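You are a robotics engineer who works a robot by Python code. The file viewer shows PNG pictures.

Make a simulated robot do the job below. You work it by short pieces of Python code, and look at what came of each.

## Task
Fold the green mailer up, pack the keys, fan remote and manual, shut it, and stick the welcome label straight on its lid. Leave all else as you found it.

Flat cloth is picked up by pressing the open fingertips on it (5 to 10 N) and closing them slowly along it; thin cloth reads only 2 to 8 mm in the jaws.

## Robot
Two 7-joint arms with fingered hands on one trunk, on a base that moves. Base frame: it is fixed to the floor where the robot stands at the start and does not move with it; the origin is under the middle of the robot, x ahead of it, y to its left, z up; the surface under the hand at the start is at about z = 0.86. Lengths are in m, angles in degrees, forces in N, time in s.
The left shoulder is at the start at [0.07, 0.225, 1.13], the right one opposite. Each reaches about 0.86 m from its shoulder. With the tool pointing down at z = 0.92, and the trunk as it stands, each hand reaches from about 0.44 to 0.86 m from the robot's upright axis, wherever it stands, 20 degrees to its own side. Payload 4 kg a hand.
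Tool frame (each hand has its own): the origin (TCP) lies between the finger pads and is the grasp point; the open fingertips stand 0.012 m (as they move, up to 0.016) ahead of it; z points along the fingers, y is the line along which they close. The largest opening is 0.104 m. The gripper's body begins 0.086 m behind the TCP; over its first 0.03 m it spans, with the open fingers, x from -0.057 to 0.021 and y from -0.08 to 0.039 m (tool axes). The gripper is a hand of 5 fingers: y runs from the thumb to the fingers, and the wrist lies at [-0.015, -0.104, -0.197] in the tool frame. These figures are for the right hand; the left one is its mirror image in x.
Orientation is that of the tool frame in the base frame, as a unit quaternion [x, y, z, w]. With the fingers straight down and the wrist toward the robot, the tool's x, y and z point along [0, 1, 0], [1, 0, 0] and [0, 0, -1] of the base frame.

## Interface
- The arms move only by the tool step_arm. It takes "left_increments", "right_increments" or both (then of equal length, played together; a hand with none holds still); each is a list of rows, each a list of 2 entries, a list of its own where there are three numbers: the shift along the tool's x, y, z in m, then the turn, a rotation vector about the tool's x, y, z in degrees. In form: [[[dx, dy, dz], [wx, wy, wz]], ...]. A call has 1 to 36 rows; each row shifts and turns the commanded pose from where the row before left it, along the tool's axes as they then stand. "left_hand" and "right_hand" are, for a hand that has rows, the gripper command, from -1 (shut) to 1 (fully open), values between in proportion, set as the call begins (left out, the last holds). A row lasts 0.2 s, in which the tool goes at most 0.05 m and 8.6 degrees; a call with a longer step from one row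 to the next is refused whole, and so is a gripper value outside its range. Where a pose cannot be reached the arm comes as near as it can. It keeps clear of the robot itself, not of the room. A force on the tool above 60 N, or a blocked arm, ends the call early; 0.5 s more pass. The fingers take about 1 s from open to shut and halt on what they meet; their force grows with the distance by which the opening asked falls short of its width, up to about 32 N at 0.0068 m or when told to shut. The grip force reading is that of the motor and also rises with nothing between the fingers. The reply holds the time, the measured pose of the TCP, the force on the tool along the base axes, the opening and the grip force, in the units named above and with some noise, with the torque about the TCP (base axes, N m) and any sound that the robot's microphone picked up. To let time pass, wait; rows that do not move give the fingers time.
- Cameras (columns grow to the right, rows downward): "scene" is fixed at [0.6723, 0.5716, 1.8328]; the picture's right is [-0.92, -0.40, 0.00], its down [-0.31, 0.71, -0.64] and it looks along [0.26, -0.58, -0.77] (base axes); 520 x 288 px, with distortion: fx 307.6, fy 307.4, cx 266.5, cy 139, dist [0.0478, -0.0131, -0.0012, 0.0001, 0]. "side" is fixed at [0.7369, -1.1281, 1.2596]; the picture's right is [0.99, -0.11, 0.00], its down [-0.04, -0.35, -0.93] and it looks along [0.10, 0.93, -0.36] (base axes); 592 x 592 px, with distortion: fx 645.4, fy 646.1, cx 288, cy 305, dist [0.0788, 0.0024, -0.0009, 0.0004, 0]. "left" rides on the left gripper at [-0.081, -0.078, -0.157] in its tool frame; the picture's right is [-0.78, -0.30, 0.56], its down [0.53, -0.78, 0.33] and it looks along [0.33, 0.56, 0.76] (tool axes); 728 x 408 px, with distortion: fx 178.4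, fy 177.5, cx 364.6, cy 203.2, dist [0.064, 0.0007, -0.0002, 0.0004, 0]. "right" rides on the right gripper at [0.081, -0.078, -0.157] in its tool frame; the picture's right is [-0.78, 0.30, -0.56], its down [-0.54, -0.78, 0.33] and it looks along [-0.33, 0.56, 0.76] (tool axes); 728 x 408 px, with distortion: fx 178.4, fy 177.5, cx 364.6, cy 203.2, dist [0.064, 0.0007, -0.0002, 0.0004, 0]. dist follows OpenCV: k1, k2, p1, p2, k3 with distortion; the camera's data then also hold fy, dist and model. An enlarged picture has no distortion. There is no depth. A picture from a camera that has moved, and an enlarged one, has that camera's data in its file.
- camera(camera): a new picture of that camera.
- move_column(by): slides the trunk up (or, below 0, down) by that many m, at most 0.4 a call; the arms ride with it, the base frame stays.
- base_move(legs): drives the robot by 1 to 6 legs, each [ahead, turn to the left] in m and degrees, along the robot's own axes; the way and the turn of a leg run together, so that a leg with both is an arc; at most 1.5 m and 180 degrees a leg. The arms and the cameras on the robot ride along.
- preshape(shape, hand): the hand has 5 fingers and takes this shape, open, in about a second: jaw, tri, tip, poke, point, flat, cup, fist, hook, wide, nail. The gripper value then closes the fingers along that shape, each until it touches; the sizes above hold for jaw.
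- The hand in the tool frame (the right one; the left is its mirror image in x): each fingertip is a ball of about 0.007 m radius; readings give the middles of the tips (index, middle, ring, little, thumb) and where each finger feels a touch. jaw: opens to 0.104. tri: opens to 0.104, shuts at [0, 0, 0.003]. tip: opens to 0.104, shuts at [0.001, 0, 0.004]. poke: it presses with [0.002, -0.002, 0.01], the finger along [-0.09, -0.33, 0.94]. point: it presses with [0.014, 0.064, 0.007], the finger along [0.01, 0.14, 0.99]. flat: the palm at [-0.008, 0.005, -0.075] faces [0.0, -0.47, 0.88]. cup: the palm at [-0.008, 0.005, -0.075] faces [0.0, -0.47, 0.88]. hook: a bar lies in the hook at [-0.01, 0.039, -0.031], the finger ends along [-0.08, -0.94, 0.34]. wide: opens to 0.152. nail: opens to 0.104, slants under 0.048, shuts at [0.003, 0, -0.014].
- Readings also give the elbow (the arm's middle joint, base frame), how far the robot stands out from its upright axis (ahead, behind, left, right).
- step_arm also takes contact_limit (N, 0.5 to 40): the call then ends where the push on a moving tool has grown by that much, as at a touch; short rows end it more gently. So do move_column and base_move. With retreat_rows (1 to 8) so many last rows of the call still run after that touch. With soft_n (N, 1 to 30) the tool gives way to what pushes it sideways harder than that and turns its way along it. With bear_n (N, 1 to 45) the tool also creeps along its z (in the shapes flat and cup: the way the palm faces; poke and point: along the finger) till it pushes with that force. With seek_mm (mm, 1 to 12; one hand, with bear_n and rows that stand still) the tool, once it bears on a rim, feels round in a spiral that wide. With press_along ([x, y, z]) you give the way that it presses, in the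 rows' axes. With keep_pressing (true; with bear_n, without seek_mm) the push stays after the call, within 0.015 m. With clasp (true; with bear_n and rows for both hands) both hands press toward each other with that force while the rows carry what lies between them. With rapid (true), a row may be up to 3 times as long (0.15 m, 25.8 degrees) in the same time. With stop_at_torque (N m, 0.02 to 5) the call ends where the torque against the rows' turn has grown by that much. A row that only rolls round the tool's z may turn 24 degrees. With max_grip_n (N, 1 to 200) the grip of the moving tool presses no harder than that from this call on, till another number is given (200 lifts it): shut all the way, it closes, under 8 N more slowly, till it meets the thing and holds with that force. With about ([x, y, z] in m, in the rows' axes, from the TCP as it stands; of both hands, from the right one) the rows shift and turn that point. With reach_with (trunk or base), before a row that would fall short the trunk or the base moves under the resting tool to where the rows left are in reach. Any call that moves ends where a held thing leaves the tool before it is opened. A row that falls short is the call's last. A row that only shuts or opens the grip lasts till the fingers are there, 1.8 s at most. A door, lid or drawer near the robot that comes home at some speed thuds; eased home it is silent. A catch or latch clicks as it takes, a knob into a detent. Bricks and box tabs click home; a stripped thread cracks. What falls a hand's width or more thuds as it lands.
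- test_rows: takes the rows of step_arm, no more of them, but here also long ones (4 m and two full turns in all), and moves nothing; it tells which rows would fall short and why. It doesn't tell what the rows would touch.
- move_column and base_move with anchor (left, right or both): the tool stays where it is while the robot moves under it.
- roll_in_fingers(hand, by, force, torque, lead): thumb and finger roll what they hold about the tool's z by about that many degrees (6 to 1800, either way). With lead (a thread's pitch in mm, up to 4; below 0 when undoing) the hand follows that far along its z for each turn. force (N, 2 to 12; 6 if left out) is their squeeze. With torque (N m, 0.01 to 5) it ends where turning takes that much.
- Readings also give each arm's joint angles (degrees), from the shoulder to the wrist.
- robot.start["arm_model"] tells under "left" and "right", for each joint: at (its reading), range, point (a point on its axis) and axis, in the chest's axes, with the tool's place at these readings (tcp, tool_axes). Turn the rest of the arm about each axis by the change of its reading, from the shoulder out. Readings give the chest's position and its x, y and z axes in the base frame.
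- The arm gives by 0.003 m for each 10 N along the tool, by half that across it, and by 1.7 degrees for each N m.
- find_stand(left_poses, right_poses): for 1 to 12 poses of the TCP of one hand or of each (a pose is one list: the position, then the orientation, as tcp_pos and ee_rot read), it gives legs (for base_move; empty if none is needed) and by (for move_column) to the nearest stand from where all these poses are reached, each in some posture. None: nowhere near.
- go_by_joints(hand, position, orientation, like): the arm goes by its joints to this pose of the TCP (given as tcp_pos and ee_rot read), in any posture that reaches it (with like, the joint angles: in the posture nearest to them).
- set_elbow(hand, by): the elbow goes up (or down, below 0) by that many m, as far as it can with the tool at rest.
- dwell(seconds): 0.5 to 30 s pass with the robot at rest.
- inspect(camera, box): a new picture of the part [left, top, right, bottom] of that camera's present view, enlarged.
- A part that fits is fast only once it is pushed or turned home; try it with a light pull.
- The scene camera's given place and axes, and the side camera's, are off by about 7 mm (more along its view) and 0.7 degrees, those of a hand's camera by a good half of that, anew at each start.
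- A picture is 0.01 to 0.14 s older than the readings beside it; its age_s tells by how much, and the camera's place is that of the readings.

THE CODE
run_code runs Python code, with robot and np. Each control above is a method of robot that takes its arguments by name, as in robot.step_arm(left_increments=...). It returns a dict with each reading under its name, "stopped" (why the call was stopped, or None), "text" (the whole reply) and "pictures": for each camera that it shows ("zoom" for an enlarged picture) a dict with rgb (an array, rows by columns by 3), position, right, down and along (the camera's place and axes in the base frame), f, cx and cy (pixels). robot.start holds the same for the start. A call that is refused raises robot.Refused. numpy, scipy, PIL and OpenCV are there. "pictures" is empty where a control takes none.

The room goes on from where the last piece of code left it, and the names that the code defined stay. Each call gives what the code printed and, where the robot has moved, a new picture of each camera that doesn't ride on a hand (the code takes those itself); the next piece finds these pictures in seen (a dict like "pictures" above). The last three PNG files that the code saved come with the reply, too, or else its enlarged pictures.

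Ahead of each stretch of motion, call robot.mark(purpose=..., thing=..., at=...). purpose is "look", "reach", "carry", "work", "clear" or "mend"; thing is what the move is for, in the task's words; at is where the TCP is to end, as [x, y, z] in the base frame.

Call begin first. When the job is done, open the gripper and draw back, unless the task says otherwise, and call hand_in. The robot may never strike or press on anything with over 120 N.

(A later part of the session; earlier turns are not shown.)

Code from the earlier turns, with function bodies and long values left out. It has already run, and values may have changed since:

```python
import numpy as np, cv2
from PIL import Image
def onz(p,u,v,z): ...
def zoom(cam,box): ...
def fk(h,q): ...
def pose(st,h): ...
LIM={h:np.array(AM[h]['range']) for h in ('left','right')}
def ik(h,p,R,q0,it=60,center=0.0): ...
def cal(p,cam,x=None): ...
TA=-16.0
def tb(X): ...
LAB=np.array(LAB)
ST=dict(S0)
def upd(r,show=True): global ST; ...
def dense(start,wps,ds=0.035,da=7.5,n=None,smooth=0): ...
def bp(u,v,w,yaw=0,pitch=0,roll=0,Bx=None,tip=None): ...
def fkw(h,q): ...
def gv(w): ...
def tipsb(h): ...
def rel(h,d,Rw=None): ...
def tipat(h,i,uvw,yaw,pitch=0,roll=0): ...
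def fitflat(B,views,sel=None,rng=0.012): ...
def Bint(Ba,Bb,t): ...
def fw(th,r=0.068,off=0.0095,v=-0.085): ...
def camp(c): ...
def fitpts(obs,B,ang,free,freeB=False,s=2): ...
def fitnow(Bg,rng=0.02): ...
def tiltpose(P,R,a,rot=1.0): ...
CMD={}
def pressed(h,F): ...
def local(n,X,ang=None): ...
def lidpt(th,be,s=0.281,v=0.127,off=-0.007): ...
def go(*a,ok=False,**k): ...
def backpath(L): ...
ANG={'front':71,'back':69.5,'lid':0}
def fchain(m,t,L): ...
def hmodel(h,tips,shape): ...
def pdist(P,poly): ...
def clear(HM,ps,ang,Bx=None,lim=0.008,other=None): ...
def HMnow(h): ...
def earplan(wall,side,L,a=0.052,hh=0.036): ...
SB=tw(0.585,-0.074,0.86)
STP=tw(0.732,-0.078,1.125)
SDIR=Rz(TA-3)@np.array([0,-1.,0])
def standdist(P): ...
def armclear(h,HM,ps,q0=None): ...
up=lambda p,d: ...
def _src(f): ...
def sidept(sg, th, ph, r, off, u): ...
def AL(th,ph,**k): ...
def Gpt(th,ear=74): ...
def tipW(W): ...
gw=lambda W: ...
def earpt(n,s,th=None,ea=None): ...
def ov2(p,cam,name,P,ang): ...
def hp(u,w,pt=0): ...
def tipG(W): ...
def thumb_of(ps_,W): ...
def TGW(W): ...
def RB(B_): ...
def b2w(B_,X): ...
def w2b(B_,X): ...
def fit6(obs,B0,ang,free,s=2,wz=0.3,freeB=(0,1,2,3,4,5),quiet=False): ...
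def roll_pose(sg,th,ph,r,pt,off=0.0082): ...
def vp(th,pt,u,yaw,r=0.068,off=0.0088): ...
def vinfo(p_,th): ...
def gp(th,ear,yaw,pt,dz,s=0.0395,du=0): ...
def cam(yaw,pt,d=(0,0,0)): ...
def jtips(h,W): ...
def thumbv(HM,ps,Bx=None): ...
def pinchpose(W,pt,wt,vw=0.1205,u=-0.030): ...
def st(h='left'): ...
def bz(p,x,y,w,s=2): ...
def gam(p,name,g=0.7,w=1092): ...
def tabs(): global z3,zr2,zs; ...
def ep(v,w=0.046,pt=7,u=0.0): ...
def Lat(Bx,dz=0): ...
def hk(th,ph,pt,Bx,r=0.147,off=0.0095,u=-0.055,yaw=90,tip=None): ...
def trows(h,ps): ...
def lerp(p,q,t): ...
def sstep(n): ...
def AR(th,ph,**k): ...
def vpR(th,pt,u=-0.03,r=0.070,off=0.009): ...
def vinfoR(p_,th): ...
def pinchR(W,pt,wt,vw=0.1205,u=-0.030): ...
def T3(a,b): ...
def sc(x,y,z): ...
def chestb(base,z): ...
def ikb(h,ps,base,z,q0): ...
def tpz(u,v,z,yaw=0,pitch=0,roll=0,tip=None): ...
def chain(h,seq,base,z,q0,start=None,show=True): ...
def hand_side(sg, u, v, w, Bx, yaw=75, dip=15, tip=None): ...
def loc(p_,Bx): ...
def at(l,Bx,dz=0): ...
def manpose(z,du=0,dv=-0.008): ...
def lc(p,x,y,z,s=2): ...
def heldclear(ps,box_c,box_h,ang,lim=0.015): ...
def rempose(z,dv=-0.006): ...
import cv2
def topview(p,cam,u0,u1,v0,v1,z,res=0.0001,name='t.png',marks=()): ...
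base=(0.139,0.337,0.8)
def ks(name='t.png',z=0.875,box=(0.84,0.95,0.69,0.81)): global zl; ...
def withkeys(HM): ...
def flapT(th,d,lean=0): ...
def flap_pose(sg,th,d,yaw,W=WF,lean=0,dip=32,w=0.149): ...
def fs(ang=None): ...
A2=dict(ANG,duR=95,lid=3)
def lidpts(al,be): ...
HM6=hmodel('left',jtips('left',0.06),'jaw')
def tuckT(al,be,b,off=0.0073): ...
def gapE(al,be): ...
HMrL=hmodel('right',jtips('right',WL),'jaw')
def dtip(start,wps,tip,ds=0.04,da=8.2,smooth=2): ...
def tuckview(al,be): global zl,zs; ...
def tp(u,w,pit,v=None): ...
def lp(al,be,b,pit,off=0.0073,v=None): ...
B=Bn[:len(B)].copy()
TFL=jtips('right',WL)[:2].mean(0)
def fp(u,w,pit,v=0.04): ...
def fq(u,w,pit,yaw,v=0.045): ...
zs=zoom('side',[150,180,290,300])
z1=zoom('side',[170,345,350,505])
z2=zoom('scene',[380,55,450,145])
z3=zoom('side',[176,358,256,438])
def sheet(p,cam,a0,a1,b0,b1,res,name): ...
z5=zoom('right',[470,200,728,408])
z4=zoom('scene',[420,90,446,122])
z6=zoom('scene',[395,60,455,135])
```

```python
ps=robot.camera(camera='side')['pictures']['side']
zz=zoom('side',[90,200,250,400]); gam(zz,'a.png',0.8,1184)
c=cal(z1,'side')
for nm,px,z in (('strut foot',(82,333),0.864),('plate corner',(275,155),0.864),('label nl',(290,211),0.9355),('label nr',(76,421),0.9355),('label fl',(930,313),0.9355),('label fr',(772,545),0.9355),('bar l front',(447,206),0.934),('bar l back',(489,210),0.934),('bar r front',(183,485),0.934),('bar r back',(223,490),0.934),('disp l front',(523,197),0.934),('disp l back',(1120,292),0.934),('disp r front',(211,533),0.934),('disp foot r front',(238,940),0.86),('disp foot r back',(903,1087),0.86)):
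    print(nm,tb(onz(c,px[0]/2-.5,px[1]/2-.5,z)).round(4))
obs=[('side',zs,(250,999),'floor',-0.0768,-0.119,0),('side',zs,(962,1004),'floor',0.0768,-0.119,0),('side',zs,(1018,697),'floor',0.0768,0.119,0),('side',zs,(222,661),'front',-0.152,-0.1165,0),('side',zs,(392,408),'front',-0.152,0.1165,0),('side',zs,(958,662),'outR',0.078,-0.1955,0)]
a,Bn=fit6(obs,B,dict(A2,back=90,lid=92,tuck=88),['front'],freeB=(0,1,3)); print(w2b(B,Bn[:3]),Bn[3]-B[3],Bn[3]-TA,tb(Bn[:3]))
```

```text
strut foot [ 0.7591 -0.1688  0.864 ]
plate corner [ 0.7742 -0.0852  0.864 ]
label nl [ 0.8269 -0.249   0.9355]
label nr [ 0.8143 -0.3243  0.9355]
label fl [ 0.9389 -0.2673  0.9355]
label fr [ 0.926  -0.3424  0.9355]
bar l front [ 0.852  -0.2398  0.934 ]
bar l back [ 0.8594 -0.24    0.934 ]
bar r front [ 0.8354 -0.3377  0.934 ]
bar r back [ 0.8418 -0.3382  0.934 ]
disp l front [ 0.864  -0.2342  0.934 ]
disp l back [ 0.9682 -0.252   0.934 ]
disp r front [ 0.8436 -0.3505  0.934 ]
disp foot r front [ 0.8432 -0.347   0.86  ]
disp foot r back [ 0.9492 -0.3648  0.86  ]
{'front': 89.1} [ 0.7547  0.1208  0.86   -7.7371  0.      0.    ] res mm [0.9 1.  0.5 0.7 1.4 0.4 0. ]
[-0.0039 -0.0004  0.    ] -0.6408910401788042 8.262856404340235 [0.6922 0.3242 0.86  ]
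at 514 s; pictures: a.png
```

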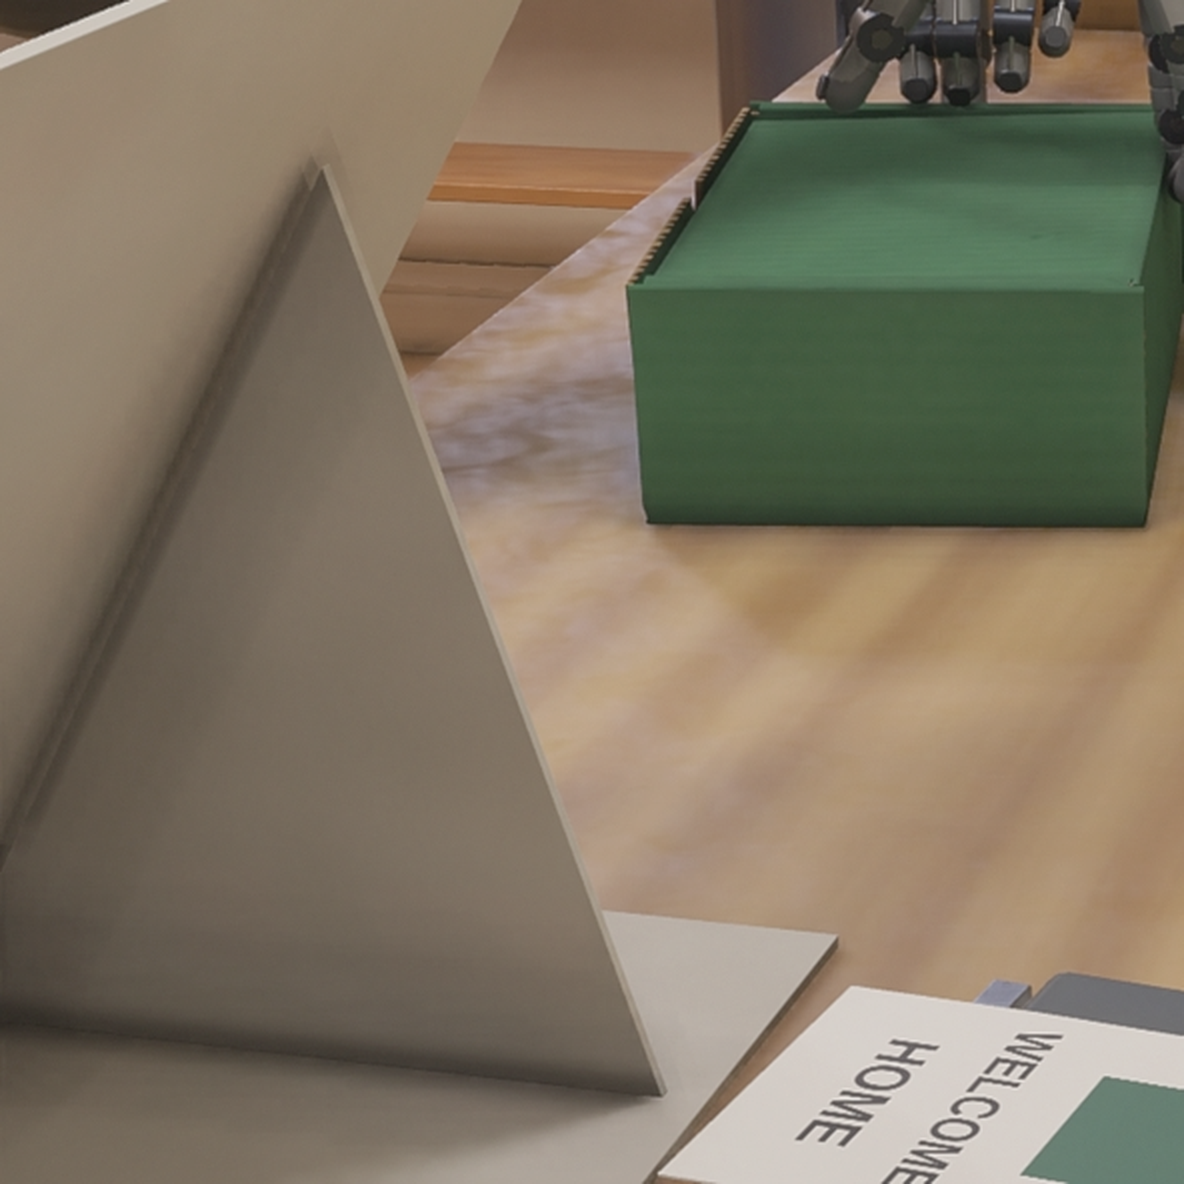

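```python
B=Bn[:len(B)].copy(); A3=dict(A2,back=90,front=89,lid=92,tuck=88); ANG.update(A3)
C0=np.array([0.8265,-0.247]); LA=np.array([0.9865,-0.1635]); LB=np.array([-0.1635,-0.9865]); YL=np.degrees(np.arctan2(LA[1],LA[0]))
def lab_t(a,b,z,yaw,pit,roll=0,tip=None): p=C0+a*LA+b*LB; return tpz(p[0],p[1],z,yaw,pit,roll,tip)
GY=-88
pk=lab_t(0.012,0.016,0.936,GY,62); pre=lab_t(0.006,-0.03,0.94,GY,62)
plc=bp(-0.058+0.012,0.019-0.016,0.108,GY-YL,72)
prs=bp(0.0,-0.048,0.092,50,25,tip=TFL)
print(YL)
qL0=[37,41,-35,86,116,-68,-71]; qR0=[53,32,-68,120,28,-81,53]
for hd in (-20,-35,-50):
    for bv in (0.0,0.06,0.12,0.18):
        for z in (1.13,):
            bs=(0.18,bv,hd); o=[]
            q=qL0
            for p in (plc,tpz(0.78,0.02,1.0,-82,65),pre,pk):
                q,e,m,el=ikb('left',p,bs,z,q); q,e,m,el=ikb('left',p,bs,z,q); o.append('%s e%.3f m%d el%s'%(np.round(q).astype(int),e,m,tb(el).round(2)))
            q,e,m,el=ikb('right',prs,bs,z,qR0)
            print(hd,bv,z,'\n   plc',o[0],'\n   pk ',o[3],'\n   prs',np.round(q).astype(int),'e%.3f m%d'%(e,m),tb(el).round(2))
```

```text
-9.410513461386007
-20 0.0 1.13 
   plc [-17  31  56  91 143 -92 -73] e0.000 m21 el[0.32 0.39 0.86] 
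   pk  [ 49   4 -19  48 115 -56 -90] e0.000 m27 el[0.57 0.11 0.93] 
   prs [ 69 -19 -82  78  46 -40  23] e0.000 m4 [ 0.48 -0.22  1.02]
-20 0.06 1.13 
   plc [-18  27  51 101 140 -84 -74] e0.000 m23 el[0.31 0.43 0.85] 
   pk  [  58   -2  -26   32  124  -54 -100] e0.000 m21 el[0.59 0.13 0.97] 
   prs [ 68  -9 -80  87  49 -41  21] e0.000 m14 [ 0.48 -0.21  1.01]
-20 0.12 1.13 
   plc [-21  25  44 110 139 -73 -76] e0.000 m25 el[0.29 0.48 0.85] 
   pk  [  71  -13  -18    2  125  -58 -116] e0.016 m0 el[0.58 0.12 1.04] 
   prs [ 67   1 -78  95  53 -42  16] e0.000 m23 [ 0.46 -0.21  1.01]
-20 0.18 1.13 
   plc [-22  26  34 117 137 -62 -80] e0.000 m26 el[0.29 0.54 0.85] 
   pk  [  72  -20   -3    2  113  -53 -118] e0.054 m0 el[0.57 0.16 1.05] 
   prs [ 67  10 -76 100  60 -41  10] e0.000 m33 [ 0.44 -0.2   1.  ]
-35 0.0 1.13 
   plc [-30  25  79  88 147 -99 -73] e0.000 m16 el[0.34 0.35 0.87] 
   pk  [ 34  19  -5  70 110 -54 -80] e0.000 m41 el[0.58 0.12 0.88] 
   prs [  86  -23 -102   74   72  -20   24] e0.105 m0 [ 0.43 -0.27  1.1 ]
-35 0.06 1.13 
   plc [-28  19  75 100 144 -91 -72] e0.000 m20 el[0.32 0.39 0.86] 
   pk  [ 40  12  -7  62 107 -52 -83] e0.000 m35 el[0.59 0.13 0.9 ] 
   prs [ 83 -23 -97  74  72 -24  15] e0.028 m0 [ 0.43 -0.21  1.09]
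-35 0.12 1.13 
   plc [-28  14  68 110 141 -83 -73] e0.000 m22 el[0.31 0.43 0.85] 
   pk  [ 47   6  -9  49 107 -50 -90] e0.000 m29 el[0.59 0.15 0.92] 
   prs [ 71 -16 -84  80  68 -36   2] e0.000 m6 [ 0.41 -0.18  1.03]
-35 0.18 1.13 
   plc [-31  12  59 118 139 -73 -77] e0.000 m24 el[0.29 0.49 0.85] 
   pk  [  59    1  -14   28  118  -49 -103] e0.000 m23 el[0.61 0.16 0.98] 
   prs [ 71  -7 -83  85  75 -36  -5] e0.000 m15 [ 0.4  -0.17  1.03]
-50 0.0 1.13 
   plc [ -37   18   99   79  149 -108  -71] e0.000 m6 el[0.37 0.31 0.89] 
   pk  [ 18  26  17  84 108 -56 -74] e0.000 m49 el[0.58 0.11 0.86] 
   prs [ 66 -23 -96  73  66 -37  15] e0.261 m0 [ 0.34 -0.31  1.01]
-50 0.06 1.13 
   plc [ -35   12   94   93  148 -100  -71] e0.000 m15 el[0.34 0.35 0.87] 
   pk  [ 25  24  10  78 105 -52 -76] e0.000 m46 el[0.59 0.13 0.86] 
   prs [ 66 -23 -89  76  72 -35  -2] e0.135 m0 [ 0.34 -0.25  1.01]
-50 0.12 1.13 
   plc [-33   6  89 105 145 -92 -72] e0.000 m18 el[0.33 0.38 0.86] 
   pk  [ 32  19   6  70 102 -50 -78] e0.000 m41 el[0.6  0.14 0.88] 
   prs [ 82 -23 -98  72  88 -23  -2] e0.115 m0 [ 0.35 -0.21  1.09]
-50 0.18 1.13 
   plc [-33   2  82 115 143 -84 -74] e0.000 m21 el[0.31 0.43 0.85] 
   pk  [ 40  15   2  59 103 -47 -84] e0.000 m37 el[0.61 0.16 0.9 ] 
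   prs [ 71 -23 -85  72  88 -36 -21] e0.023 m0 [ 0.35 -0.14  1.04]
at 514 s; pictures: none, as the robot has not moved
```

```python
def swivel(h,p,bs,z,n=14):
    c,C=chestb(bs,z); out=[]
    for q2 in np.linspace(-100,30,n):
        q0=np.array([60,25,q2,80,110,-60,-80.]) if h=='left' else np.array([60,15,q2,90,45,-50,20.])
        q,e,m,el=ik(h,C.T@(p[0]-c),C.T@p[1],q0,center=0.0)
        if e<0.002: out.append((tb(c+C@el).round(2).tolist(),round(m),np.round(q).astype(int).tolist()))
    return out
for bs,z in (((0.19,0.05,-25),1.15),((0.19,0.08,-30),1.15)):
    print(bs,z)
    for nm,h,p in (('pk','left',pk),('plc','left',plc),('prs','right',prs)):
        o=swivel(h,p,bs,z,7); print(' ',nm); [print('     ',x) for x in o]
def pl_(p):
    from scipy.spatial.transform import Rotation as Ro
    return [float(x) for x in np.r_[p[0],Ro.from_matrix(p[1]).as_quat()]]
print(robot.find_stand(left_poses=[pl_(pk),pl_(pre),pl_(plc)],right_poses=[pl_(prs)])['text'])
```

```text
(0.19, 0.05, -25) 1.15
  pk
      ([0.62, 0.18, 0.97], 8, [55, 15, -51, 48, 156, -43, -107])
      ([0.61, 0.17, 0.96], 20, [52, 13, -42, 48, 144, -45, -102])
      ([0.6, 0.16, 0.95], 31, [50, 10, -33, 48, 133, -47, -98])
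      ([0.59, 0.14, 0.94], 30, [48, 7, -24, 48, 122, -50, -95])
      ([0.58, 0.13, 0.94], 27, [47, 4, -17, 48, 114, -53, -93])
      ([0.58, 0.12, 0.94], 24, [46, 1, -9, 48, 105, -57, -91])
      ([0.57, 0.1, 0.93], 20, [46, -3, 0, 48, 96, -61, -90])
  plc
      ([0.28, 0.48, 0.96], 0, [136, 144, -131, 99, 164, -78, -97])
      ([0.28, 0.48, 0.96], 0, [-44, 36, 49, 99, 164, -78, -97])
      ([0.28, 0.48, 0.96], 0, [-44, 36, 49, 99, 164, -78, -97])
      ([0.28, 0.47, 0.93], 6, [-39, 33, 51, 99, 158, -80, -92])
      ([0.3, 0.42, 0.89], 19, [-27, 25, 58, 99, 145, -87, -79])
      ([0.33, 0.37, 0.86], 21, [-17, 20, 64, 99, 136, -94, -70])
      ([0.36, 0.34, 0.84], 14, [-8, 16, 70, 99, 129, -101, -64])
  prs
      ([0.47, -0.21, 1.03], 8, [67, -15, -85, 83, 49, -38, 19])
      ([0.46, -0.2, 1.01], 8, [63, -15, -81, 83, 48, -41, 15])
      ([0.45, -0.19, 0.99], 7, [58, -16, -77, 83, 46, -45, 10])
      ([0.44, -0.18, 0.97], 5, [53, -18, -72, 83, 44, -48, 5])
      ([0.42, -0.16, 0.95], 3, [47, -20, -67, 83, 41, -53, -1])
      ([0.4, -0.14, 0.93], 0, [41, -23, -61, 83, 37, -57, -8])
      ([0.4, -0.14, 0.93], 0, [40, -23, -61, 83, 37, -57, -8])
(0.19, 0.08, -30) 1.15
  pk
      ([0.64, 0.19, 0.97], 7, [53, 19, -50, 51, 157, -39, -108])
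      ([0.62, 0.18, 0.96], 20, [50, 16, -40, 51, 144, -41, -102])
      ([0.61, 0.17, 0.95], 31, [48, 13, -31, 51, 133, -44, -98])
      ([0.6, 0.16, 0.94], 33, [46, 10, -23, 51, 122, -47, -94])
      ([0.59, 0.14, 0.93], 29, [45, 6, -15, 51, 113, -51, -92])
      ([0.58, 0.13, 0.93], 26, [45, 3, -7, 51, 104, -54, -90])
      ([0.57, 0.11, 0.93], 22, [45, -1, 2, 51, 95, -59, -90])
  plc
      ([0.28, 0.5, 0.96], 0, [-49, 30, 53, 103, 164, -76, -98])
      ([0.28, 0.5, 0.96], 0, [-49, 30, 53, 103, 164, -76, -99])
      ([0.28, 0.47, 0.93], 7, [-43, 27, 55, 103, 157, -78, -92])
      ([0.3, 0.43, 0.88], 19, [-31, 20, 62, 103, 145, -85, -80])
      ([0.33, 0.38, 0.85], 23, [-20, 15, 68, 103, 136, -92, -70])
      ([0.36, 0.34, 0.84], 15, [-11, 12, 75, 103, 129, -100, -63])
  prs
      ([0.44, -0.2, 1.03], 7, [68, -16, -86, 82, 56, -36, 13])
      ([0.44, -0.19, 1.01], 7, [64, -16, -82, 82, 55, -39, 8])
      ([0.43, -0.18, 0.99], 6, [59, -17, -77, 82, 53, -43, 4])
      ([0.42, -0.17, 0.97], 5, [54, -18, -73, 82, 50, -48, -1])
      ([0.4, -0.15, 0.95], 3, [48, -20, -68, 82, 47, -52, -6])
      ([0.39, -0.13, 0.93], 0, [41, -23, -62, 82, 43, -57, -12])
      ([0.39, -0.13, 0.93], 0, [41, -23, -62, 82, 43, -57, -12])
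legs: [[0.0, -76.0], [0.3092, 0.0], [0.0, 46.0]]
by: -0.2
at 514 s; pictures: scene, side
```

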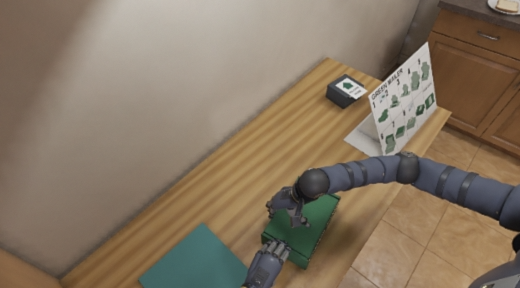

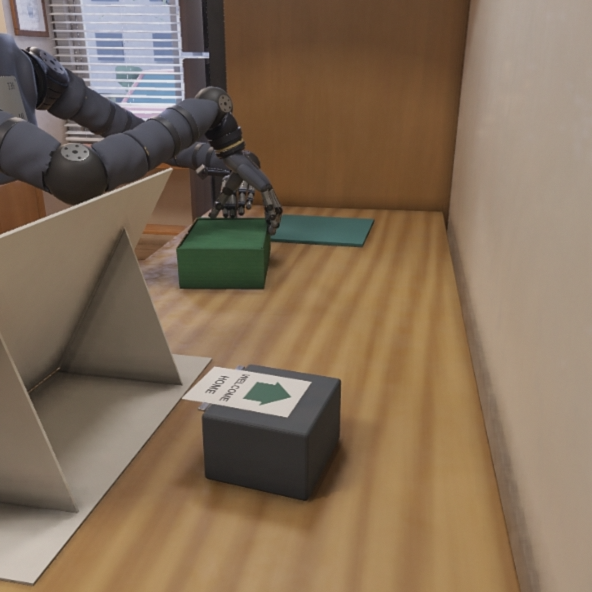

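```python
def best(h,p,bs,z):
    o=swivel(h,p,bs,z,8); 
    if not o: return 'none'
    o.sort(key=lambda x:-x[1]); hi=max([x for x in o if x[1]>=8] or o,key=lambda x:x[0][2]); return '%s | highest %s'%(o[0],hi[:2])
for hd in (-70,-80,-90):
    for z in (1.12,1.2): print('pk',hd,z,best('left',pk,(0.139,0.337,hd),z))
for hd in (-40,-25,-10,0):
    for z in (1.2,):
        print('plc',hd,z,best('left',plc,(0.139,0.337,hd),z)); print('   prs',best('right',prs,(0.139,0.337,hd),z))
```

```text
pk -70 1.12 ([0.62, 0.17, 0.99], 19, [60, 33, -19, 21, 144, -45, -110]) | highest ([0.62, 0.17, 0.99], 19)
pk -70 1.2 none
pk -80 1.12 ([0.62, 0.17, 0.94], 39, [40, 41, 9, 41, 124, -43, -97]) | highest ([0.64, 0.19, 0.97], 9)
pk -80 1.2 ([0.61, 0.13, 1.06], 5, [54, 40, -14, 7, 154, -57, -123]) | highest ([0.61, 0.13, 1.06], 5)
pk -90 1.12 ([0.6, 0.16, 0.92], 47, [25, 45, 33, 49, 114, -47, -90]) | highest ([0.64, 0.19, 0.95], 17)
pk -90 1.2 ([0.6, 0.14, 1.01], 29, [28, 45, 26, 31, 131, -52, -110]) | highest ([0.61, 0.15, 1.02], 17)
plc -40 1.2 ([0.28, 0.59, 0.9], 28, [-25, 9, 36, 116, 128, -57, -91]) | highest ([0.31, 0.67, 0.94], 14)
   prs ([0.3, -0.05, 1.07], 21, [67, -2, -80, 66, 109, -41, -53]) | highest ([0.3, -0.05, 1.07], 21)
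plc -25 1.2 ([0.29, 0.61, 0.89], 33, [-12, 14, 15, 111, 122, -53, -90]) | highest ([0.32, 0.69, 0.92], 20)
   prs ([0.34, -0.11, 1.09], 43, [70, 20, -85, 85, 106, -30, -40]) | highest ([0.34, -0.11, 1.09], 43)
plc -10 1.2 ([0.3, 0.65, 0.89], 37, [3, 20, -10, 102, 127, -46, -93]) | highest ([0.33, 0.7, 0.92], 17)
   prs ([0.38, -0.15, 1.13], 44, [75, 43, -93, 100, 102, -18, -28]) | highest ([0.38, -0.15, 1.13], 44)
plc 0 1.2 ([0.3, 0.64, 0.89], 37, [12, 14, -20, 94, 123, -49, -92]) | highest ([0.33, 0.71, 0.93], 11)
   prs ([0.4, -0.16, 1.16], 35, [80, 57, -102, 109, 96, -11, -20]) | highest ([0.4, -0.16, 1.16], 35)
at 514 s; pictures: none, as the robot has not moved
```

```python
hov=tpz(0.74,0.17,1.06,-88,48)
park=tpz(0.53,-0.01,1.03,38,0)
q=ST['left_joint angles']
for hd in (0,-15,-30,-45,-60,-75,-90):
    q,e,m,el=ikb('left',hov,(0.139,0.337,hd),1.2,q); print(hd,np.round(q).astype(int),round(e,3),round(m),tb(el).round(2))
CR=CMD['right']; CL=CMD['left']
wr=[up(CR,[0.010,0,0]),up(CR,[0.020,0,0.008]),up(CR,[0.02,-0.005,0.04])]
wr=wr+dense(wr[-1],[tpz(0.70,0.25,1.02,24,-10),tpz(0.60,0.10,1.03,34,-3),park],0.045,8,smooth=2)
wl=[up(CL,[0,0,0.0]),up(CL,[0,0,0.0]),up(CL,[0,0.001,0.012]),up(CL,[0,0.003,0.025]),up(CL,[0,0.006,0.05])]
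wl=wl+dense(wl[-1],[tpz(0.69,0.44,1.03,-84,42),tpz(0.72,0.30,1.06,-87,46),hov],0.04,8,smooth=2)
print(len(wr),len(wl)); HM3r=hmodel('right',jtips('right',0.04),'jaw'); HM3l=hmodel('left',jtips('left',0.03),'jaw')
for i in range(max(len(wr),len(wl))):
    a_,b_=wr[min(i,len(wr)-1)],wl[min(i,len(wl)-1)]
    print(i,clear(HMrL,a_,A3,lim=0.008),'|',clear(HM6,b_,A3,lim=0.03,other=(HMrL,a_)).count('hand'),'%.3f'%armclear('right',HMrL,a_)[0],end='\n')
chain('right',[('park',park)],base,1.2,ST['right_joint angles'],start=pose(ST,'right'));
print(trows('right',wr).split('\n')[0],trows('left',wl).split('\n')[0])
```

```text
0 [ 66   7 -59  61 129 -47 -72] 0.0 30 [0.51 0.59 1.07]
-15 [ 60  32 -56  81 128 -37 -65] 0.0 36 [0.55 0.62 1.06]
-30 [ 48  55 -47  96 133 -30 -64] 0.0 31 [0.58 0.65 1.08]
-45 [  2  71  -3 107 142 -28 -70] 0.0 22 [0.59 0.65 1.09]
-60 [-40  54  50 113 130 -39 -62] 0.0 26 [0.55 0.62 1.05]
-75 [-41  31  74 113 121 -58 -56] 0.0 25 [0.51 0.55 0.99]
-90 [-40  18  96 108 120 -74 -56] 0.0 26 [0.49 0.47 0.97]
13 15
0 index3-back:1 index3-lid:3 index2-back:4 index2-lid:4 middle3-back:4 | 0 0.186
1  | 0 0.191
2  | 0 0.192
3  | 0 0.169
4  | 0 0.161
5  | 0 0.165
6  | 0 0.174
7  | 0 0.188
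8  | 0 0.179
9  | 0 0.155
10  | 0 0.136
11  | 0 0.110
12  | 0 0.096
13  | 0 0.096
14  | 0 0.096
   r park [ 58 103 -57 128 104 -51 -13] err 0.0 margin 14 elbow [ 0.17 -0.21  1.24]
every row is in reach left hand would fall short: row 10, 11, 12, 13, 14, 15 (row 10: the arm would meet the other arm; short by 0.008 m and 0.0 degrees; the last pose is in reach with the trunk moved by -0.1 m; with reach_with the robot looks for a place from which the rows are in reach)
at 514 s; pictures: scene, side
```

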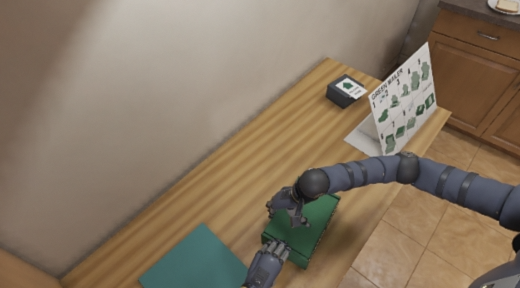

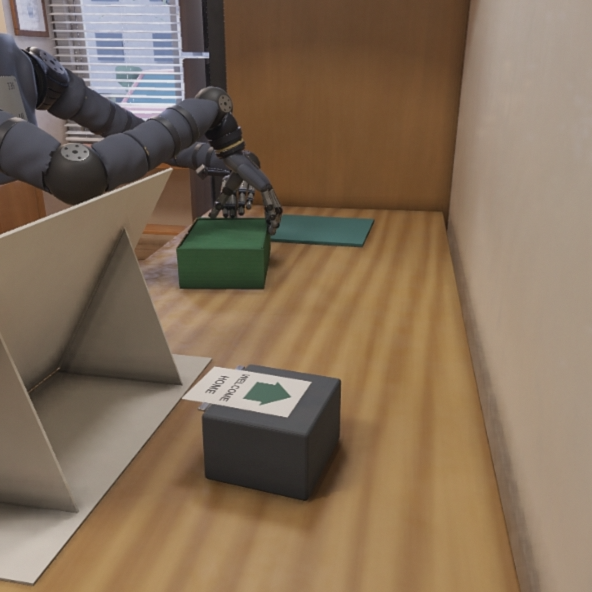

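```python
import inspect as _i
print(len(wr),len(wl))
for p in wr: print('R',np.round(tb(p[0]),3))
for p in wl: print('L',np.round(tb(p[0]),3))
print(base)
```

```text
13 15
R [0.719 0.369 0.947]
R [0.729 0.37  0.955]
R [0.73  0.365 0.987]
R [0.719 0.325 0.998]
R [0.708 0.284 1.01 ]
R [0.693 0.245 1.018]
R [0.672 0.208 1.023]
R [0.648 0.172 1.025]
R [0.624 0.136 1.028]
R [0.6   0.1   1.029]
R [0.577 0.063 1.03 ]
R [0.553 0.027 1.03 ]
R [ 0.53 -0.01  1.03]
L [0.659 0.473 0.908]
L [0.659 0.473 0.908]
L [0.659 0.474 0.92 ]
L [0.658 0.476 0.933]
L [0.658 0.479 0.958]
L [0.671 0.463 0.988]
L [0.684 0.444 1.014]
L [0.694 0.417 1.032]
L [0.702 0.384 1.042]
L [0.709 0.349 1.049]
L [0.717 0.314 1.056]
L [0.723 0.278 1.059]
L [0.729 0.242 1.06 ]
L [0.734 0.206 1.06 ]
L [0.74 0.17 1.06]
(0.139, 0.337, 0.8)
at 514 s; pictures: none, as the robot has not moved
```

```python
wr2=wr+[wr[-1]]*(len(wl)-len(wr))
try:
    rt=go(left=wl,right=wr2,test=True,start={'right':CMD['right'],'left':CMD['left']})
    print(rt['text'] if isinstance(rt,dict) else rt)
except Exception as e: print('E',e)
```

```text
25 rows: every row is in reach
every row is in reach
left fingertips at the last pose, as now bent (base frame): [[0.745, -0.066, 1.086], [0.761, -0.07, 1.086], [0.779, -0.072, 1.09], [0.795, -0.067, 1.099], [0.763, -0.018, 1.031]]
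right fingertips at the last pose, as now bent (base frame): [[0.561, -0.128, 1.028], [0.566, -0.143, 1.025], [0.572, -0.158, 1.029], [0.576, -0.174, 1.048], [0.452, -0.178, 1.027]]
at 514 s; pictures: scene, side
```

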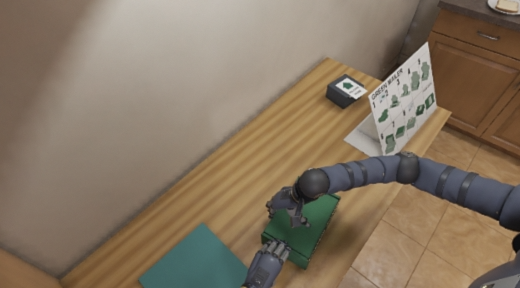

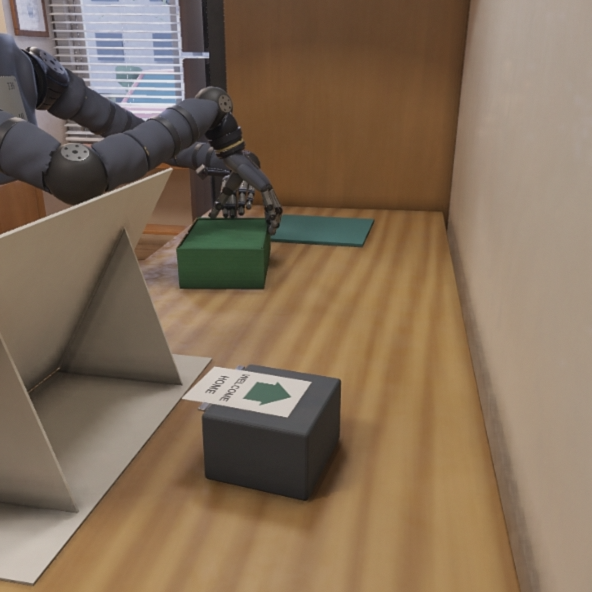

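```python
robot.mark(purpose='clear',thing='green mailer',at=hov[0].round(3).tolist())
r=go(left=wl,right=wr2,ds=0.049,da=8.5,start={'right':CMD['right'],'left':CMD['left']},quiet=True,ok=True)
print(r['text'])
ps_=zoom('side',[150,180,290,300]); pc_=zoom('scene',[230,160,370,288])
```

```text
time_s: 518.4
left_tcp_pos: [0.7571, -0.0428, 1.0609]
left_ee_rot: [0.906, -0.114, -0.051, 0.403]
left_wrist_force: [0.6, -0.2, 0.3]
left_moment: [0.0, -0.02, -0.01]
left_gripper_width: 0.0598
left_grasp_force: 0.0
left_shape: jaw
left_fingertips: [[-0.006, 0.0372, 0.0042], [0.0105, 0.0381, 0.0042], [0.0283, 0.0379, -0.0003], [0.0433, 0.0386, -0.0124], [-0.0005, -0.0386, 0.0027]]
left_joint angles: [66.5, 5.3, -59.9, 58.6, 129.7, -47.1, -72.7]
left_elbow: [0.6544, 0.4201, 1.0768]
right_tcp_pos: [0.5035, -0.1559, 1.0292]
right_ee_rot: [0.558, 0.83, -0.002, -0.001]
right_wrist_force: [0.1, 0.0, 0.3]
right_moment: [0.01, -0.02, 0.01]
right_gripper_width: 0.1016
right_grasp_force: 0.0
right_shape: jaw
right_fingertips: [[0.0056, 0.0578, 0.0026], [-0.0109, 0.0597, 0.0041], [-0.0278, 0.0601, 0.0001], [-0.043, 0.0569, -0.0194], [0.0003, -0.0591, 0.0025]]
right_joint angles: [40.9, 108.1, -44.1, 128.1, 110.2, -44.6, -17.2]
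right_elbow: [0.1092, -0.2413, 1.2758]
left joints allow a turn about the tool's z of: [40.0, -70.0]
right joints allow a turn about the tool's z of: [60.0, -180.0]
trunk travel left (down, up): [-0.695, 0.245]
robot x, y, heading: [0.2261, 0.2852, -15.2]
stands out: [0.661, 0.27, 0.319, 0.615]
chest position: [0.2281, 0.2879, 1.1993]
chest axes: [[0.9657, -0.2597, 0.0], [0.2597, 0.9657, -0.0002], [0.0, 0.0002, 1.0]]
at 518 s; pictures: scene, side, 1026_zoom.png, 1027_zoom.png
```

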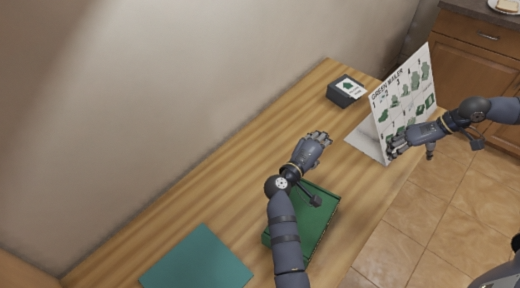

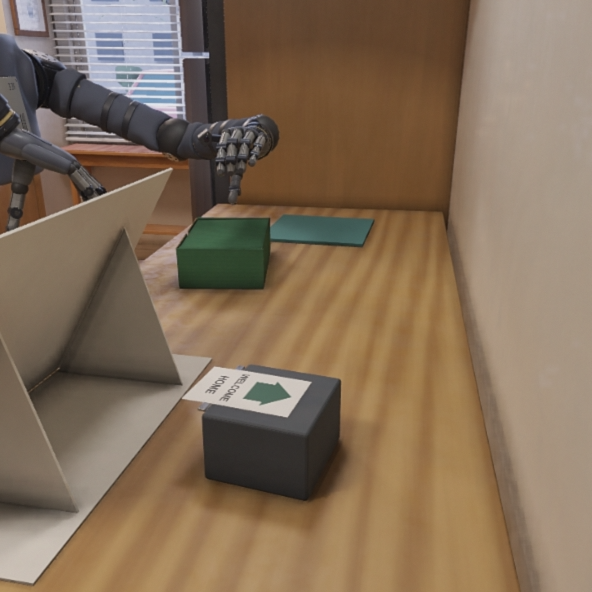

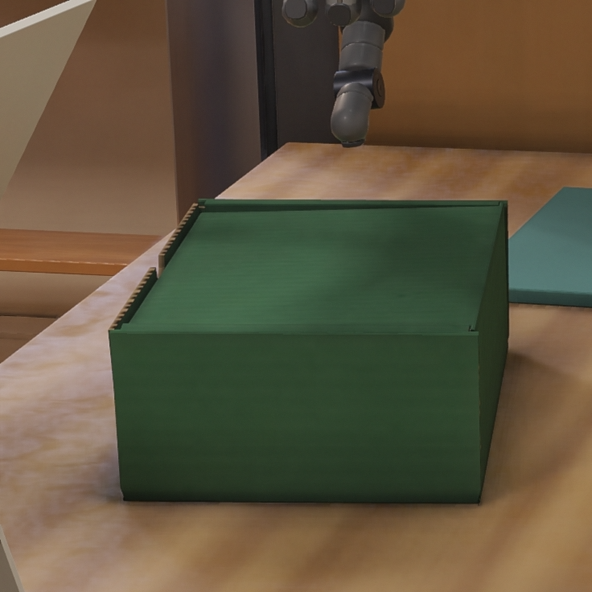

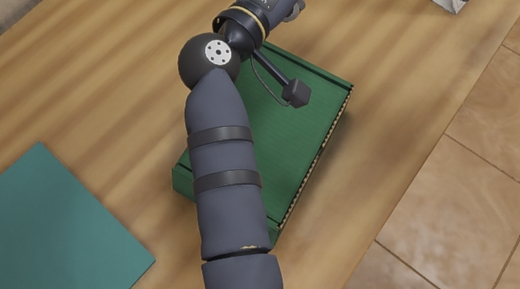

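```python
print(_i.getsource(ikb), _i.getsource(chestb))
q=np.array(ST['left_joint angles'],float)
print(q)
for zt in (1.2,1.17):
  q0=q.copy()
  for hd in (0,-15,-30,-45,-60,-75,-90):
    try:
        q0,e,m,el=ikb('left',pose(ST,'left'),(0.139,0.337,hd),zt,q0)
        print(zt,hd,np.round(q0),round(e,4),np.round(m,1),tb(el).round(3))
    except Exception as ex: print(ex)
  for nm,P in (('pre',pre),('pk',pk)):
    q0,e,m,el=ikb('left',P,(0.139,0.337,-90),zt,q0); print(nm,np.round(q0),round(e,4),np.round(m,1),tb(el).round(3))
```

```text
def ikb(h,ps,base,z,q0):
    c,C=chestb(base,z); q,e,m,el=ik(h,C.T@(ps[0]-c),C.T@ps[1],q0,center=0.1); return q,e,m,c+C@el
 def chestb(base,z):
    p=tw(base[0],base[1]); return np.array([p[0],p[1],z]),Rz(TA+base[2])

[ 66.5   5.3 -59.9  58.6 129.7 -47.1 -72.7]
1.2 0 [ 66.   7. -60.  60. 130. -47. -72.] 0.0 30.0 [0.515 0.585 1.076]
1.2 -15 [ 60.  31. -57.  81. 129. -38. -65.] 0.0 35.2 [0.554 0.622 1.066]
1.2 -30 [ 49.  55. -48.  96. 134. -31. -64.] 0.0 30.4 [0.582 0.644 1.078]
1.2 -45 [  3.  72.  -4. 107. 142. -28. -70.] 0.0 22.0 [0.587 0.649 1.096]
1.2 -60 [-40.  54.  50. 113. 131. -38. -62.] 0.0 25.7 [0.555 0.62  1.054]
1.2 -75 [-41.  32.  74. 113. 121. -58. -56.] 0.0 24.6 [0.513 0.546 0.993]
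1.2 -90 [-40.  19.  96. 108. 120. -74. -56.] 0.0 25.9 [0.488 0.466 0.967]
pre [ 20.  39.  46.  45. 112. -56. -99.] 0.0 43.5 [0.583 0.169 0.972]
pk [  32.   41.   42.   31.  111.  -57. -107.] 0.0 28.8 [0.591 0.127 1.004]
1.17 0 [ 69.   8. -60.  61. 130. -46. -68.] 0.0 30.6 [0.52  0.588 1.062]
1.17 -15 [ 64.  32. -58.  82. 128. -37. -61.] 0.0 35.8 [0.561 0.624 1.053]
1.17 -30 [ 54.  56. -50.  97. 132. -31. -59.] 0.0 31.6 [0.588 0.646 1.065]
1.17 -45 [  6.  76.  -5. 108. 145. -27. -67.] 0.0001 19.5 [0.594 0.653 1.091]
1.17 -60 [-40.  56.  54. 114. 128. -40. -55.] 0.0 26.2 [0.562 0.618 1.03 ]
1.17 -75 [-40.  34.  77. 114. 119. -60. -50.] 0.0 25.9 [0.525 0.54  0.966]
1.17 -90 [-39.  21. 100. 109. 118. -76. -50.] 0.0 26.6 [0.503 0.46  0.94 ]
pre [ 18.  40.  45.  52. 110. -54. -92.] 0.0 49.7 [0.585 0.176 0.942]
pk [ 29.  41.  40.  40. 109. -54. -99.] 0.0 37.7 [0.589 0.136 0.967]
at 518 s; pictures: none, as the robot has not moved
```

```python
def boxd(P):
    Q=np.array([w2b(B,p) for p in np.atleast_2d(P)])
    d=np.maximum(np.abs(Q-np.array([0,0,0.04]))-np.array([0.079,0.12,0.04]),0); return np.linalg.norm(d,axis=1)
def armcl(h,q,base_,z):
    c,C=chestb(base_,z); t,T,pts,axs=fk(h,q); pts=c+pts@C.T
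    ua=np.linspace(pts[1],pts[3],10); fa=np.linspace(pts[3],pts[5],14); A=np.vstack([ua,fa])
    T_=np.array([tb(a) for a in A]); cd=np.hypot(np.maximum(0.5-T_[:,0],0),np.maximum(T_[:,2]-0.86,0))
    return boxd(A).min()-0.048, cd.min()-0.048, standdist(A).min()-0.048
hv=pose(ST,'left')
mid=tpz(0.83,-0.08,1.0,GY,58)
for bs in ((0.139,0.337,-90),(0.171,0.305,-90),(0.18,0.28,-90),(0.139,0.337,-80),(0.171,0.305,-80)):
  for zt in (1.2,1.23,1.26):
    q0=q.copy(); mn=np.array([9,9,9.]); mm=99; ee=0
    for s in np.linspace(0,1,7):
        b_=(0.139+(bs[0]-0.139)*s,0.337+(bs[1]-0.337)*s,bs[2]*s)
        q0,e,m,el=ikb('left',hv,b_,zt,q0); mn=np.minimum(mn,armcl('left',q0,b_,zt)); mm=min(mm,m); ee=max(ee,e)
    m1=mn.copy(); mn=np.array([9,9,9.])
    for d in dense(hv,[mid,pre,pk],0.04,10):
        q0,e,m,el=ikb('left',d,bs,zt,q0); mn=np.minimum(mn,armcl('left',q0,bs,zt)); mm=min(mm,m); ee=max(ee,e)
    print(bs,zt,'turn',m1.round(3),'appr',mn.round(3),'m',round(mm),'e',round(ee,4),'q',q0.round().astype(int),tb(el).round(2))
```

```text
(0.139, 0.337, -90) 1.2 turn [0.031 0.06  0.415] appr [-0.032  0.028  0.085] m 22 e 0.0 q [  32   41   42   31  110  -57 -107] [0.59 0.13 1.  ]
(0.139, 0.337, -90) 1.23 turn [0.053 0.09  0.415] appr [-0.012  0.029  0.076] m 11 e 0.0004 q [  39   44   43   13  111  -62 -119] [0.6  0.11 1.06]
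(0.139, 0.337, -90) 1.26 turn [0.074 0.121 0.415] appr [0.01  0.032 0.076] m 7 e 0.0171 q [  34   42   38   17  120  -61 -120] [0.59 0.12 1.07]
(0.171, 0.305, -90) 1.2 turn [0.026 0.052 0.406] appr [-0.048  0.015  0.093] m 22 e 0.0 q [ 19  32  48  54 105 -54 -95] [0.59 0.13 0.95]
(0.171, 0.305, -90) 1.23 turn [0.048 0.083 0.415] appr [-0.031  0.028  0.086] m 23 e 0.0 q [  21   32   50   48  107  -56 -102] [0.58 0.13 0.98]
(0.171, 0.305, -90) 1.26 turn [0.07  0.115 0.415] appr [-0.01   0.028  0.08 ] m 22 e 0.0 q [  23   33   51   39  109  -59 -109] [0.59 0.12 1.02]
(0.18, 0.28, -90) 1.2 turn [0.027 0.051 0.384] appr [-0.048  0.007  0.092] m 21 e 0.0 q [ 15  29  52  62 103 -55 -91] [0.58 0.13 0.93]
(0.18, 0.28, -90) 1.23 turn [0.049 0.083 0.395] appr [-0.034  0.028  0.085] m 22 e 0.0 q [ 16  29  53  56 105 -57 -98] [0.58 0.12 0.96]
(0.18, 0.28, -90) 1.26 turn [0.071 0.115 0.406] appr [-0.013  0.028  0.079] m 23 e 0.0 q [  18   29   54   49  107  -59 -104] [0.58 0.11 1.  ]
(0.139, 0.337, -80) 1.2 turn [0.046 0.071 0.415] appr [-0.028  0.029  0.085] m 9 e 0.0008 q [  52   37   25   11  114  -58 -119] [0.61 0.13 1.05]
(0.139, 0.337, -80) 1.23 turn [0.066 0.099 0.415] appr [-0.006  0.031  0.083] m 8 e 0.0179 q [  46   34   25   17  118  -57 -118] [0.6  0.14 1.06]
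(0.139, 0.337, -80) 1.26 turn [0.085 0.129 0.415] appr [0.014 0.034 0.08 ] m 10 e 0.0331 q [  43   33   24   17  122  -57 -121] [0.59 0.14 1.08]
(0.171, 0.305, -80) 1.2 turn [0.032 0.058 0.415] appr [-0.048  0.023  0.101] m 24 e 0.0 q [  30   29   31   48  109  -50 -100] [0.6  0.15 0.96]
(0.171, 0.305, -80) 1.23 turn [0.054 0.088 0.415] appr [-0.029  0.028  0.094] m 23 e 0.0 q [  32   29   33   40  111  -53 -107] [0.6  0.14 1.  ]
(0.171, 0.305, -80) 1.26 turn [0.075 0.119 0.415] appr [-0.006  0.028  0.086] m 22 e 0.0 q [  36   30   34   29  112  -57 -116] [0.61 0.13 1.04]
at 518 s; pictures: none, as the robot has not moved
```

```python
pre=lab_t(0.008,-0.02,0.939,GY,62)
for bs in ((0.171,0.305,-90),(0.18,0.28,-90),(0.185,0.26,-90),(0.18,0.28,-85),(0.18,0.23,-90)):
  for zt in (1.26,1.29,1.32):
    hv2=(hv[0]+np.array([0,0,zt-1.2]),hv[1])
    mid=tpz(0.82,-0.10,1.08+(zt-1.26)/2,GY,54); mid2=tpz(0.836,-0.21,0.99,GY,60)
    q0=q.copy(); mn=np.array([9,9,9.]); mm=99; ee=0
    for s in np.linspace(0,1,7):
        b_=(0.139+(bs[0]-0.139)*s,0.337+(bs[1]-0.337)*s,bs[2]*s)
        q0,e,m,el=ikb('left',hv2,b_,zt,q0); mn=np.minimum(mn,armcl('left',q0,b_,zt)); mm=min(mm,m); ee=max(ee,e)
    m1=mn.copy(); mn=np.array([9,9,9.])
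    for d in dense(hv2,[mid,mid2,pre],0.04,10):
        q0,e,m,el=ikb('left',d,bs,zt,q0); mn=np.minimum(mn,armcl('left',q0,bs,zt)); mm=min(mm,m); ee=max(ee,e)
    cp=armcl('left',q0,bs,zt)
    q0,e,m,el=ikb('left',pk,bs,zt,q0); mm=min(mm,m); ee=max(ee,e)
    print(bs,zt,'turn',m1.round(3)[:2],'appr',mn.round(3),'pre',cp.round(3)[:1],'m',round(mm),'e',round(ee,4),'q',q0.round().astype(int),tb(el).round(2))
print(LIM['left'])
```

```text
Traceback (most recent call last):
  File "code285", line 16, in <module>
    print(bs,zt,'turn',m1.round(3)[:2],'appr',mn.round(3),'pre',cp.round(3)[:1],'m',round(mm),'e',round(ee,4),'q',q0.round().astype(int),tb(el).round(2))
                                                                ^^^^^^^^
AttributeError: 'tuple' object has no attribute 'round'. Did you mean: 'count'?
at 518 s; pictures: none, as the robot has not moved
```

```python
for bs in ((0.171,0.305,-90),(0.18,0.28,-90),(0.185,0.26,-90),(0.18,0.28,-85),(0.18,0.23,-90)):
  for zt in (1.26,1.29,1.32):
    hv2=(hv[0]+np.array([0,0,zt-1.2]),hv[1])
    mid=tpz(0.82,-0.10,1.08+(zt-1.26)/2,GY,54); mid2=tpz(0.836,-0.21,0.99,GY,60)
    q0=q.copy(); mn=np.array([9,9,9.]); mm=99; ee=0
    for s in np.linspace(0,1,7):
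        b_=(0.139+(bs[0]-0.139)*s,0.337+(bs[1]-0.337)*s,bs[2]*s)
        q0,e,m,el=ikb('left',hv2,b_,zt,q0); mn=np.minimum(mn,armcl('left',q0,b_,zt)); mm=min(mm,m); ee=max(ee,e)
    m1=mn.copy(); mn=np.array([9,9,9.])
    for d in dense(hv2,[mid,mid2,pre],0.04,10):
        q0,e,m,el=ikb('left',d,bs,zt,q0); mn=np.minimum(mn,armcl('left',q0,bs,zt)); mm=min(mm,m); ee=max(ee,e)
    cp=np.array(armcl('left',q0,bs,zt))
    q0,e,m,el=ikb('left',pk,bs,zt,q0); mm=min(mm,m); ee=max(ee,e)
    print(bs,zt,'turn',m1.round(3)[:2],'appr',mn.round(3),'pre',cp.round(3)[:1],'m',round(mm),'e',round(ee,4),'q',q0.round().astype(int),tb(el).round(2))
print(LIM['left'])
```

```text
(0.171, 0.305, -90) 1.26 turn [0.077 0.112] appr [0.007 0.031 0.11 ] pre [0.038] m 22 e 0.0 q [  23   33   50   39  109  -59 -109] [0.59 0.12 1.02]
(0.171, 0.305, -90) 1.29 turn [0.102 0.141] appr [0.032 0.031 0.103] pre [0.067] m 22 e 0.0001 q [  27   36   52   25  110  -63 -119] [0.6  0.11 1.07]
(0.171, 0.305, -90) 1.32 turn [0.128 0.171] appr [0.056 0.031 0.095] pre [0.107] m 17 e 0.0122 q [  28   37   49   19  115  -65 -125] [0.61 0.1  1.1 ]
(0.18, 0.28, -90) 1.26 turn [0.078 0.11 ] appr [0.003 0.031 0.107] pre [0.035] m 21 e 0.0 q [  18   29   54   49  107  -59 -104] [0.58 0.11 1.  ]
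(0.18, 0.28, -90) 1.29 turn [0.103 0.14 ] appr [0.027 0.031 0.101] pre [0.059] m 21 e 0.0 q [  20   31   55   39  108  -63 -112] [0.59 0.1  1.03]
(0.18, 0.28, -90) 1.32 turn [0.129 0.17 ] appr [0.05  0.031 0.094] pre [0.089] m 21 e 0.0001 q [  24   34   57   24  108  -67 -122] [0.6  0.09 1.08]
(0.185, 0.26, -90) 1.26 turn [0.08  0.111] appr [0.001 0.031 0.104] pre [0.039] m 21 e 0.0 q [  14   27   56   54  106  -60 -102] [0.58 0.11 0.99]
(0.185, 0.26, -90) 1.29 turn [0.105 0.14 ] appr [0.025 0.031 0.098] pre [0.059] m 21 e 0.0 q [  16   28   58   46  106  -63 -109] [0.58 0.1  1.02]
(0.185, 0.26, -90) 1.32 turn [0.131 0.17 ] appr [0.049 0.031 0.092] pre [0.084] m 21 e 0.0 q [  19   30   60   35  107  -67 -117] [0.59 0.09 1.06]
(0.18, 0.28, -85) 1.26 turn [0.076 0.111] appr [0.001 0.031 0.113] pre [0.026] m 22 e 0.0 q [  22   28   45   46  109  -57 -106] [0.59 0.12 1.  ]
(0.18, 0.28, -85) 1.29 turn [0.102 0.141] appr [0.024 0.031 0.106] pre [0.054] m 22 e 0.0 q [  25   29   47   36  110  -61 -114] [0.59 0.11 1.04]
(0.18, 0.28, -85) 1.32 turn [0.128 0.171] appr [0.05  0.031 0.099] pre [0.087] m 16 e 0.0002 q [  31   33   48   18  110  -66 -126] [0.62 0.1  1.1 ]
(0.18, 0.23, -90) 1.26 turn [0.086 0.119] appr [0.006 0.031 0.098] pre [0.051] m 21 e 0.0 q [  11   27   59   57  106  -62 -100] [0.57 0.1  0.98]
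(0.18, 0.23, -90) 1.29 turn [0.112 0.148] appr [0.03  0.031 0.092] pre [0.068] m 21 e 0.0 q [  13   27   61   50  107  -65 -106] [0.57 0.09 1.01]
(0.18, 0.23, -90) 1.32 turn [0.138 0.178] appr [0.054 0.031 0.086] pre [0.09] m 21 e 0.0 q [  15   29   62   39  107  -68 -114] [0.58 0.08 1.05]
[[ -66.  170.]
 [ -23.  147.]
 [-147.  147.]
 [   2.  144.]
 [-164.  164.]
 [-115.  115.]
 [-172.  172.]]
at 518 s; pictures: none, as the robot has not moved
```

```python
robot.mark(purpose='reach',thing='welcome label',at=pre[0].round(3).tolist())
r=robot.move_column(by=0.11); upd(r,False); print(r['stopped'],ST['chest position'],ST['left_tcp_pos'])
r=robot.base_move(legs=[[0.062,-90]],anchor='left'); upd(r)
x,y,hd=ST['robot x, y, heading']; base=(*tb(np.array([x,y,0]))[:2].round(3),hd-TA); print(base,tb(np.array(ST['left_elbow'])).round(3))
```

```text
None [0.2277, 0.2879, 1.3095] [0.7577, -0.0422, 1.1701]
time_s: 525.9
left_tcp_pos: [0.7568, -0.042, 1.1698]
left_ee_rot: [0.906, -0.114, -0.049, 0.405]
left_wrist_force: [0.0, -0.2, -0.5]
left_moment: [0.0, 0.0, 0.01]
left_gripper_width: 0.0598
left_grasp_force: 0.2
left_shape: jaw
left_fingertips: [[-0.006, 0.0372, 0.0042], [0.011, 0.0367, 0.0033], [0.0283, 0.0379, -0.0003], [0.0433, 0.0386, -0.0124], [-0.0005, -0.0386, 0.0027]]
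left_joint angles: [44.8, 59.2, -45.9, 102.4, 132.7, -26.8, -62.6]
left_elbow: [0.7551, 0.4633, 1.1914]
right_tcp_pos: [0.2436, -0.2455, 1.1399]
right_ee_rot: [0.767, 0.641, 0.001, -0.003]
right_wrist_force: [0.4, 0.5, 1.4]
right_moment: [0.01, 0.02, 0.0]
right_gripper_width: 0.1016
right_grasp_force: 0.0
right_shape: jaw
right_fingertips: [[0.0056, 0.0578, 0.0026], [-0.0109, 0.0597, 0.0041], [-0.0278, 0.0601, 0.0001], [-0.043, 0.0569, -0.0194], [0.0003, -0.0591, 0.0025]]
right_joint angles: [41.0, 108.1, -44.3, 128.1, 110.2, -44.5, -16.9]
right_elbow: [-0.1378, -0.1094, 1.388]
trunk travel left (down, up): [-0.805, 0.135]
robot x, y, heading: [0.2475, 0.2742, -47.0]
stands out: [0.636, 0.27, 0.58, 0.615]
chest position: [0.2461, 0.276, 1.3103]
chest axes: [[0.6793, -0.7339, 0.0], [0.7339, 0.6793, 0.0001], [0.0, -0.0001, 1.0]]
cut short: leg 1
(np.float64(0.162), np.float64(0.332), -31.0) [0.598 0.653 1.191]
at 526 s; pictures: scene, side
```

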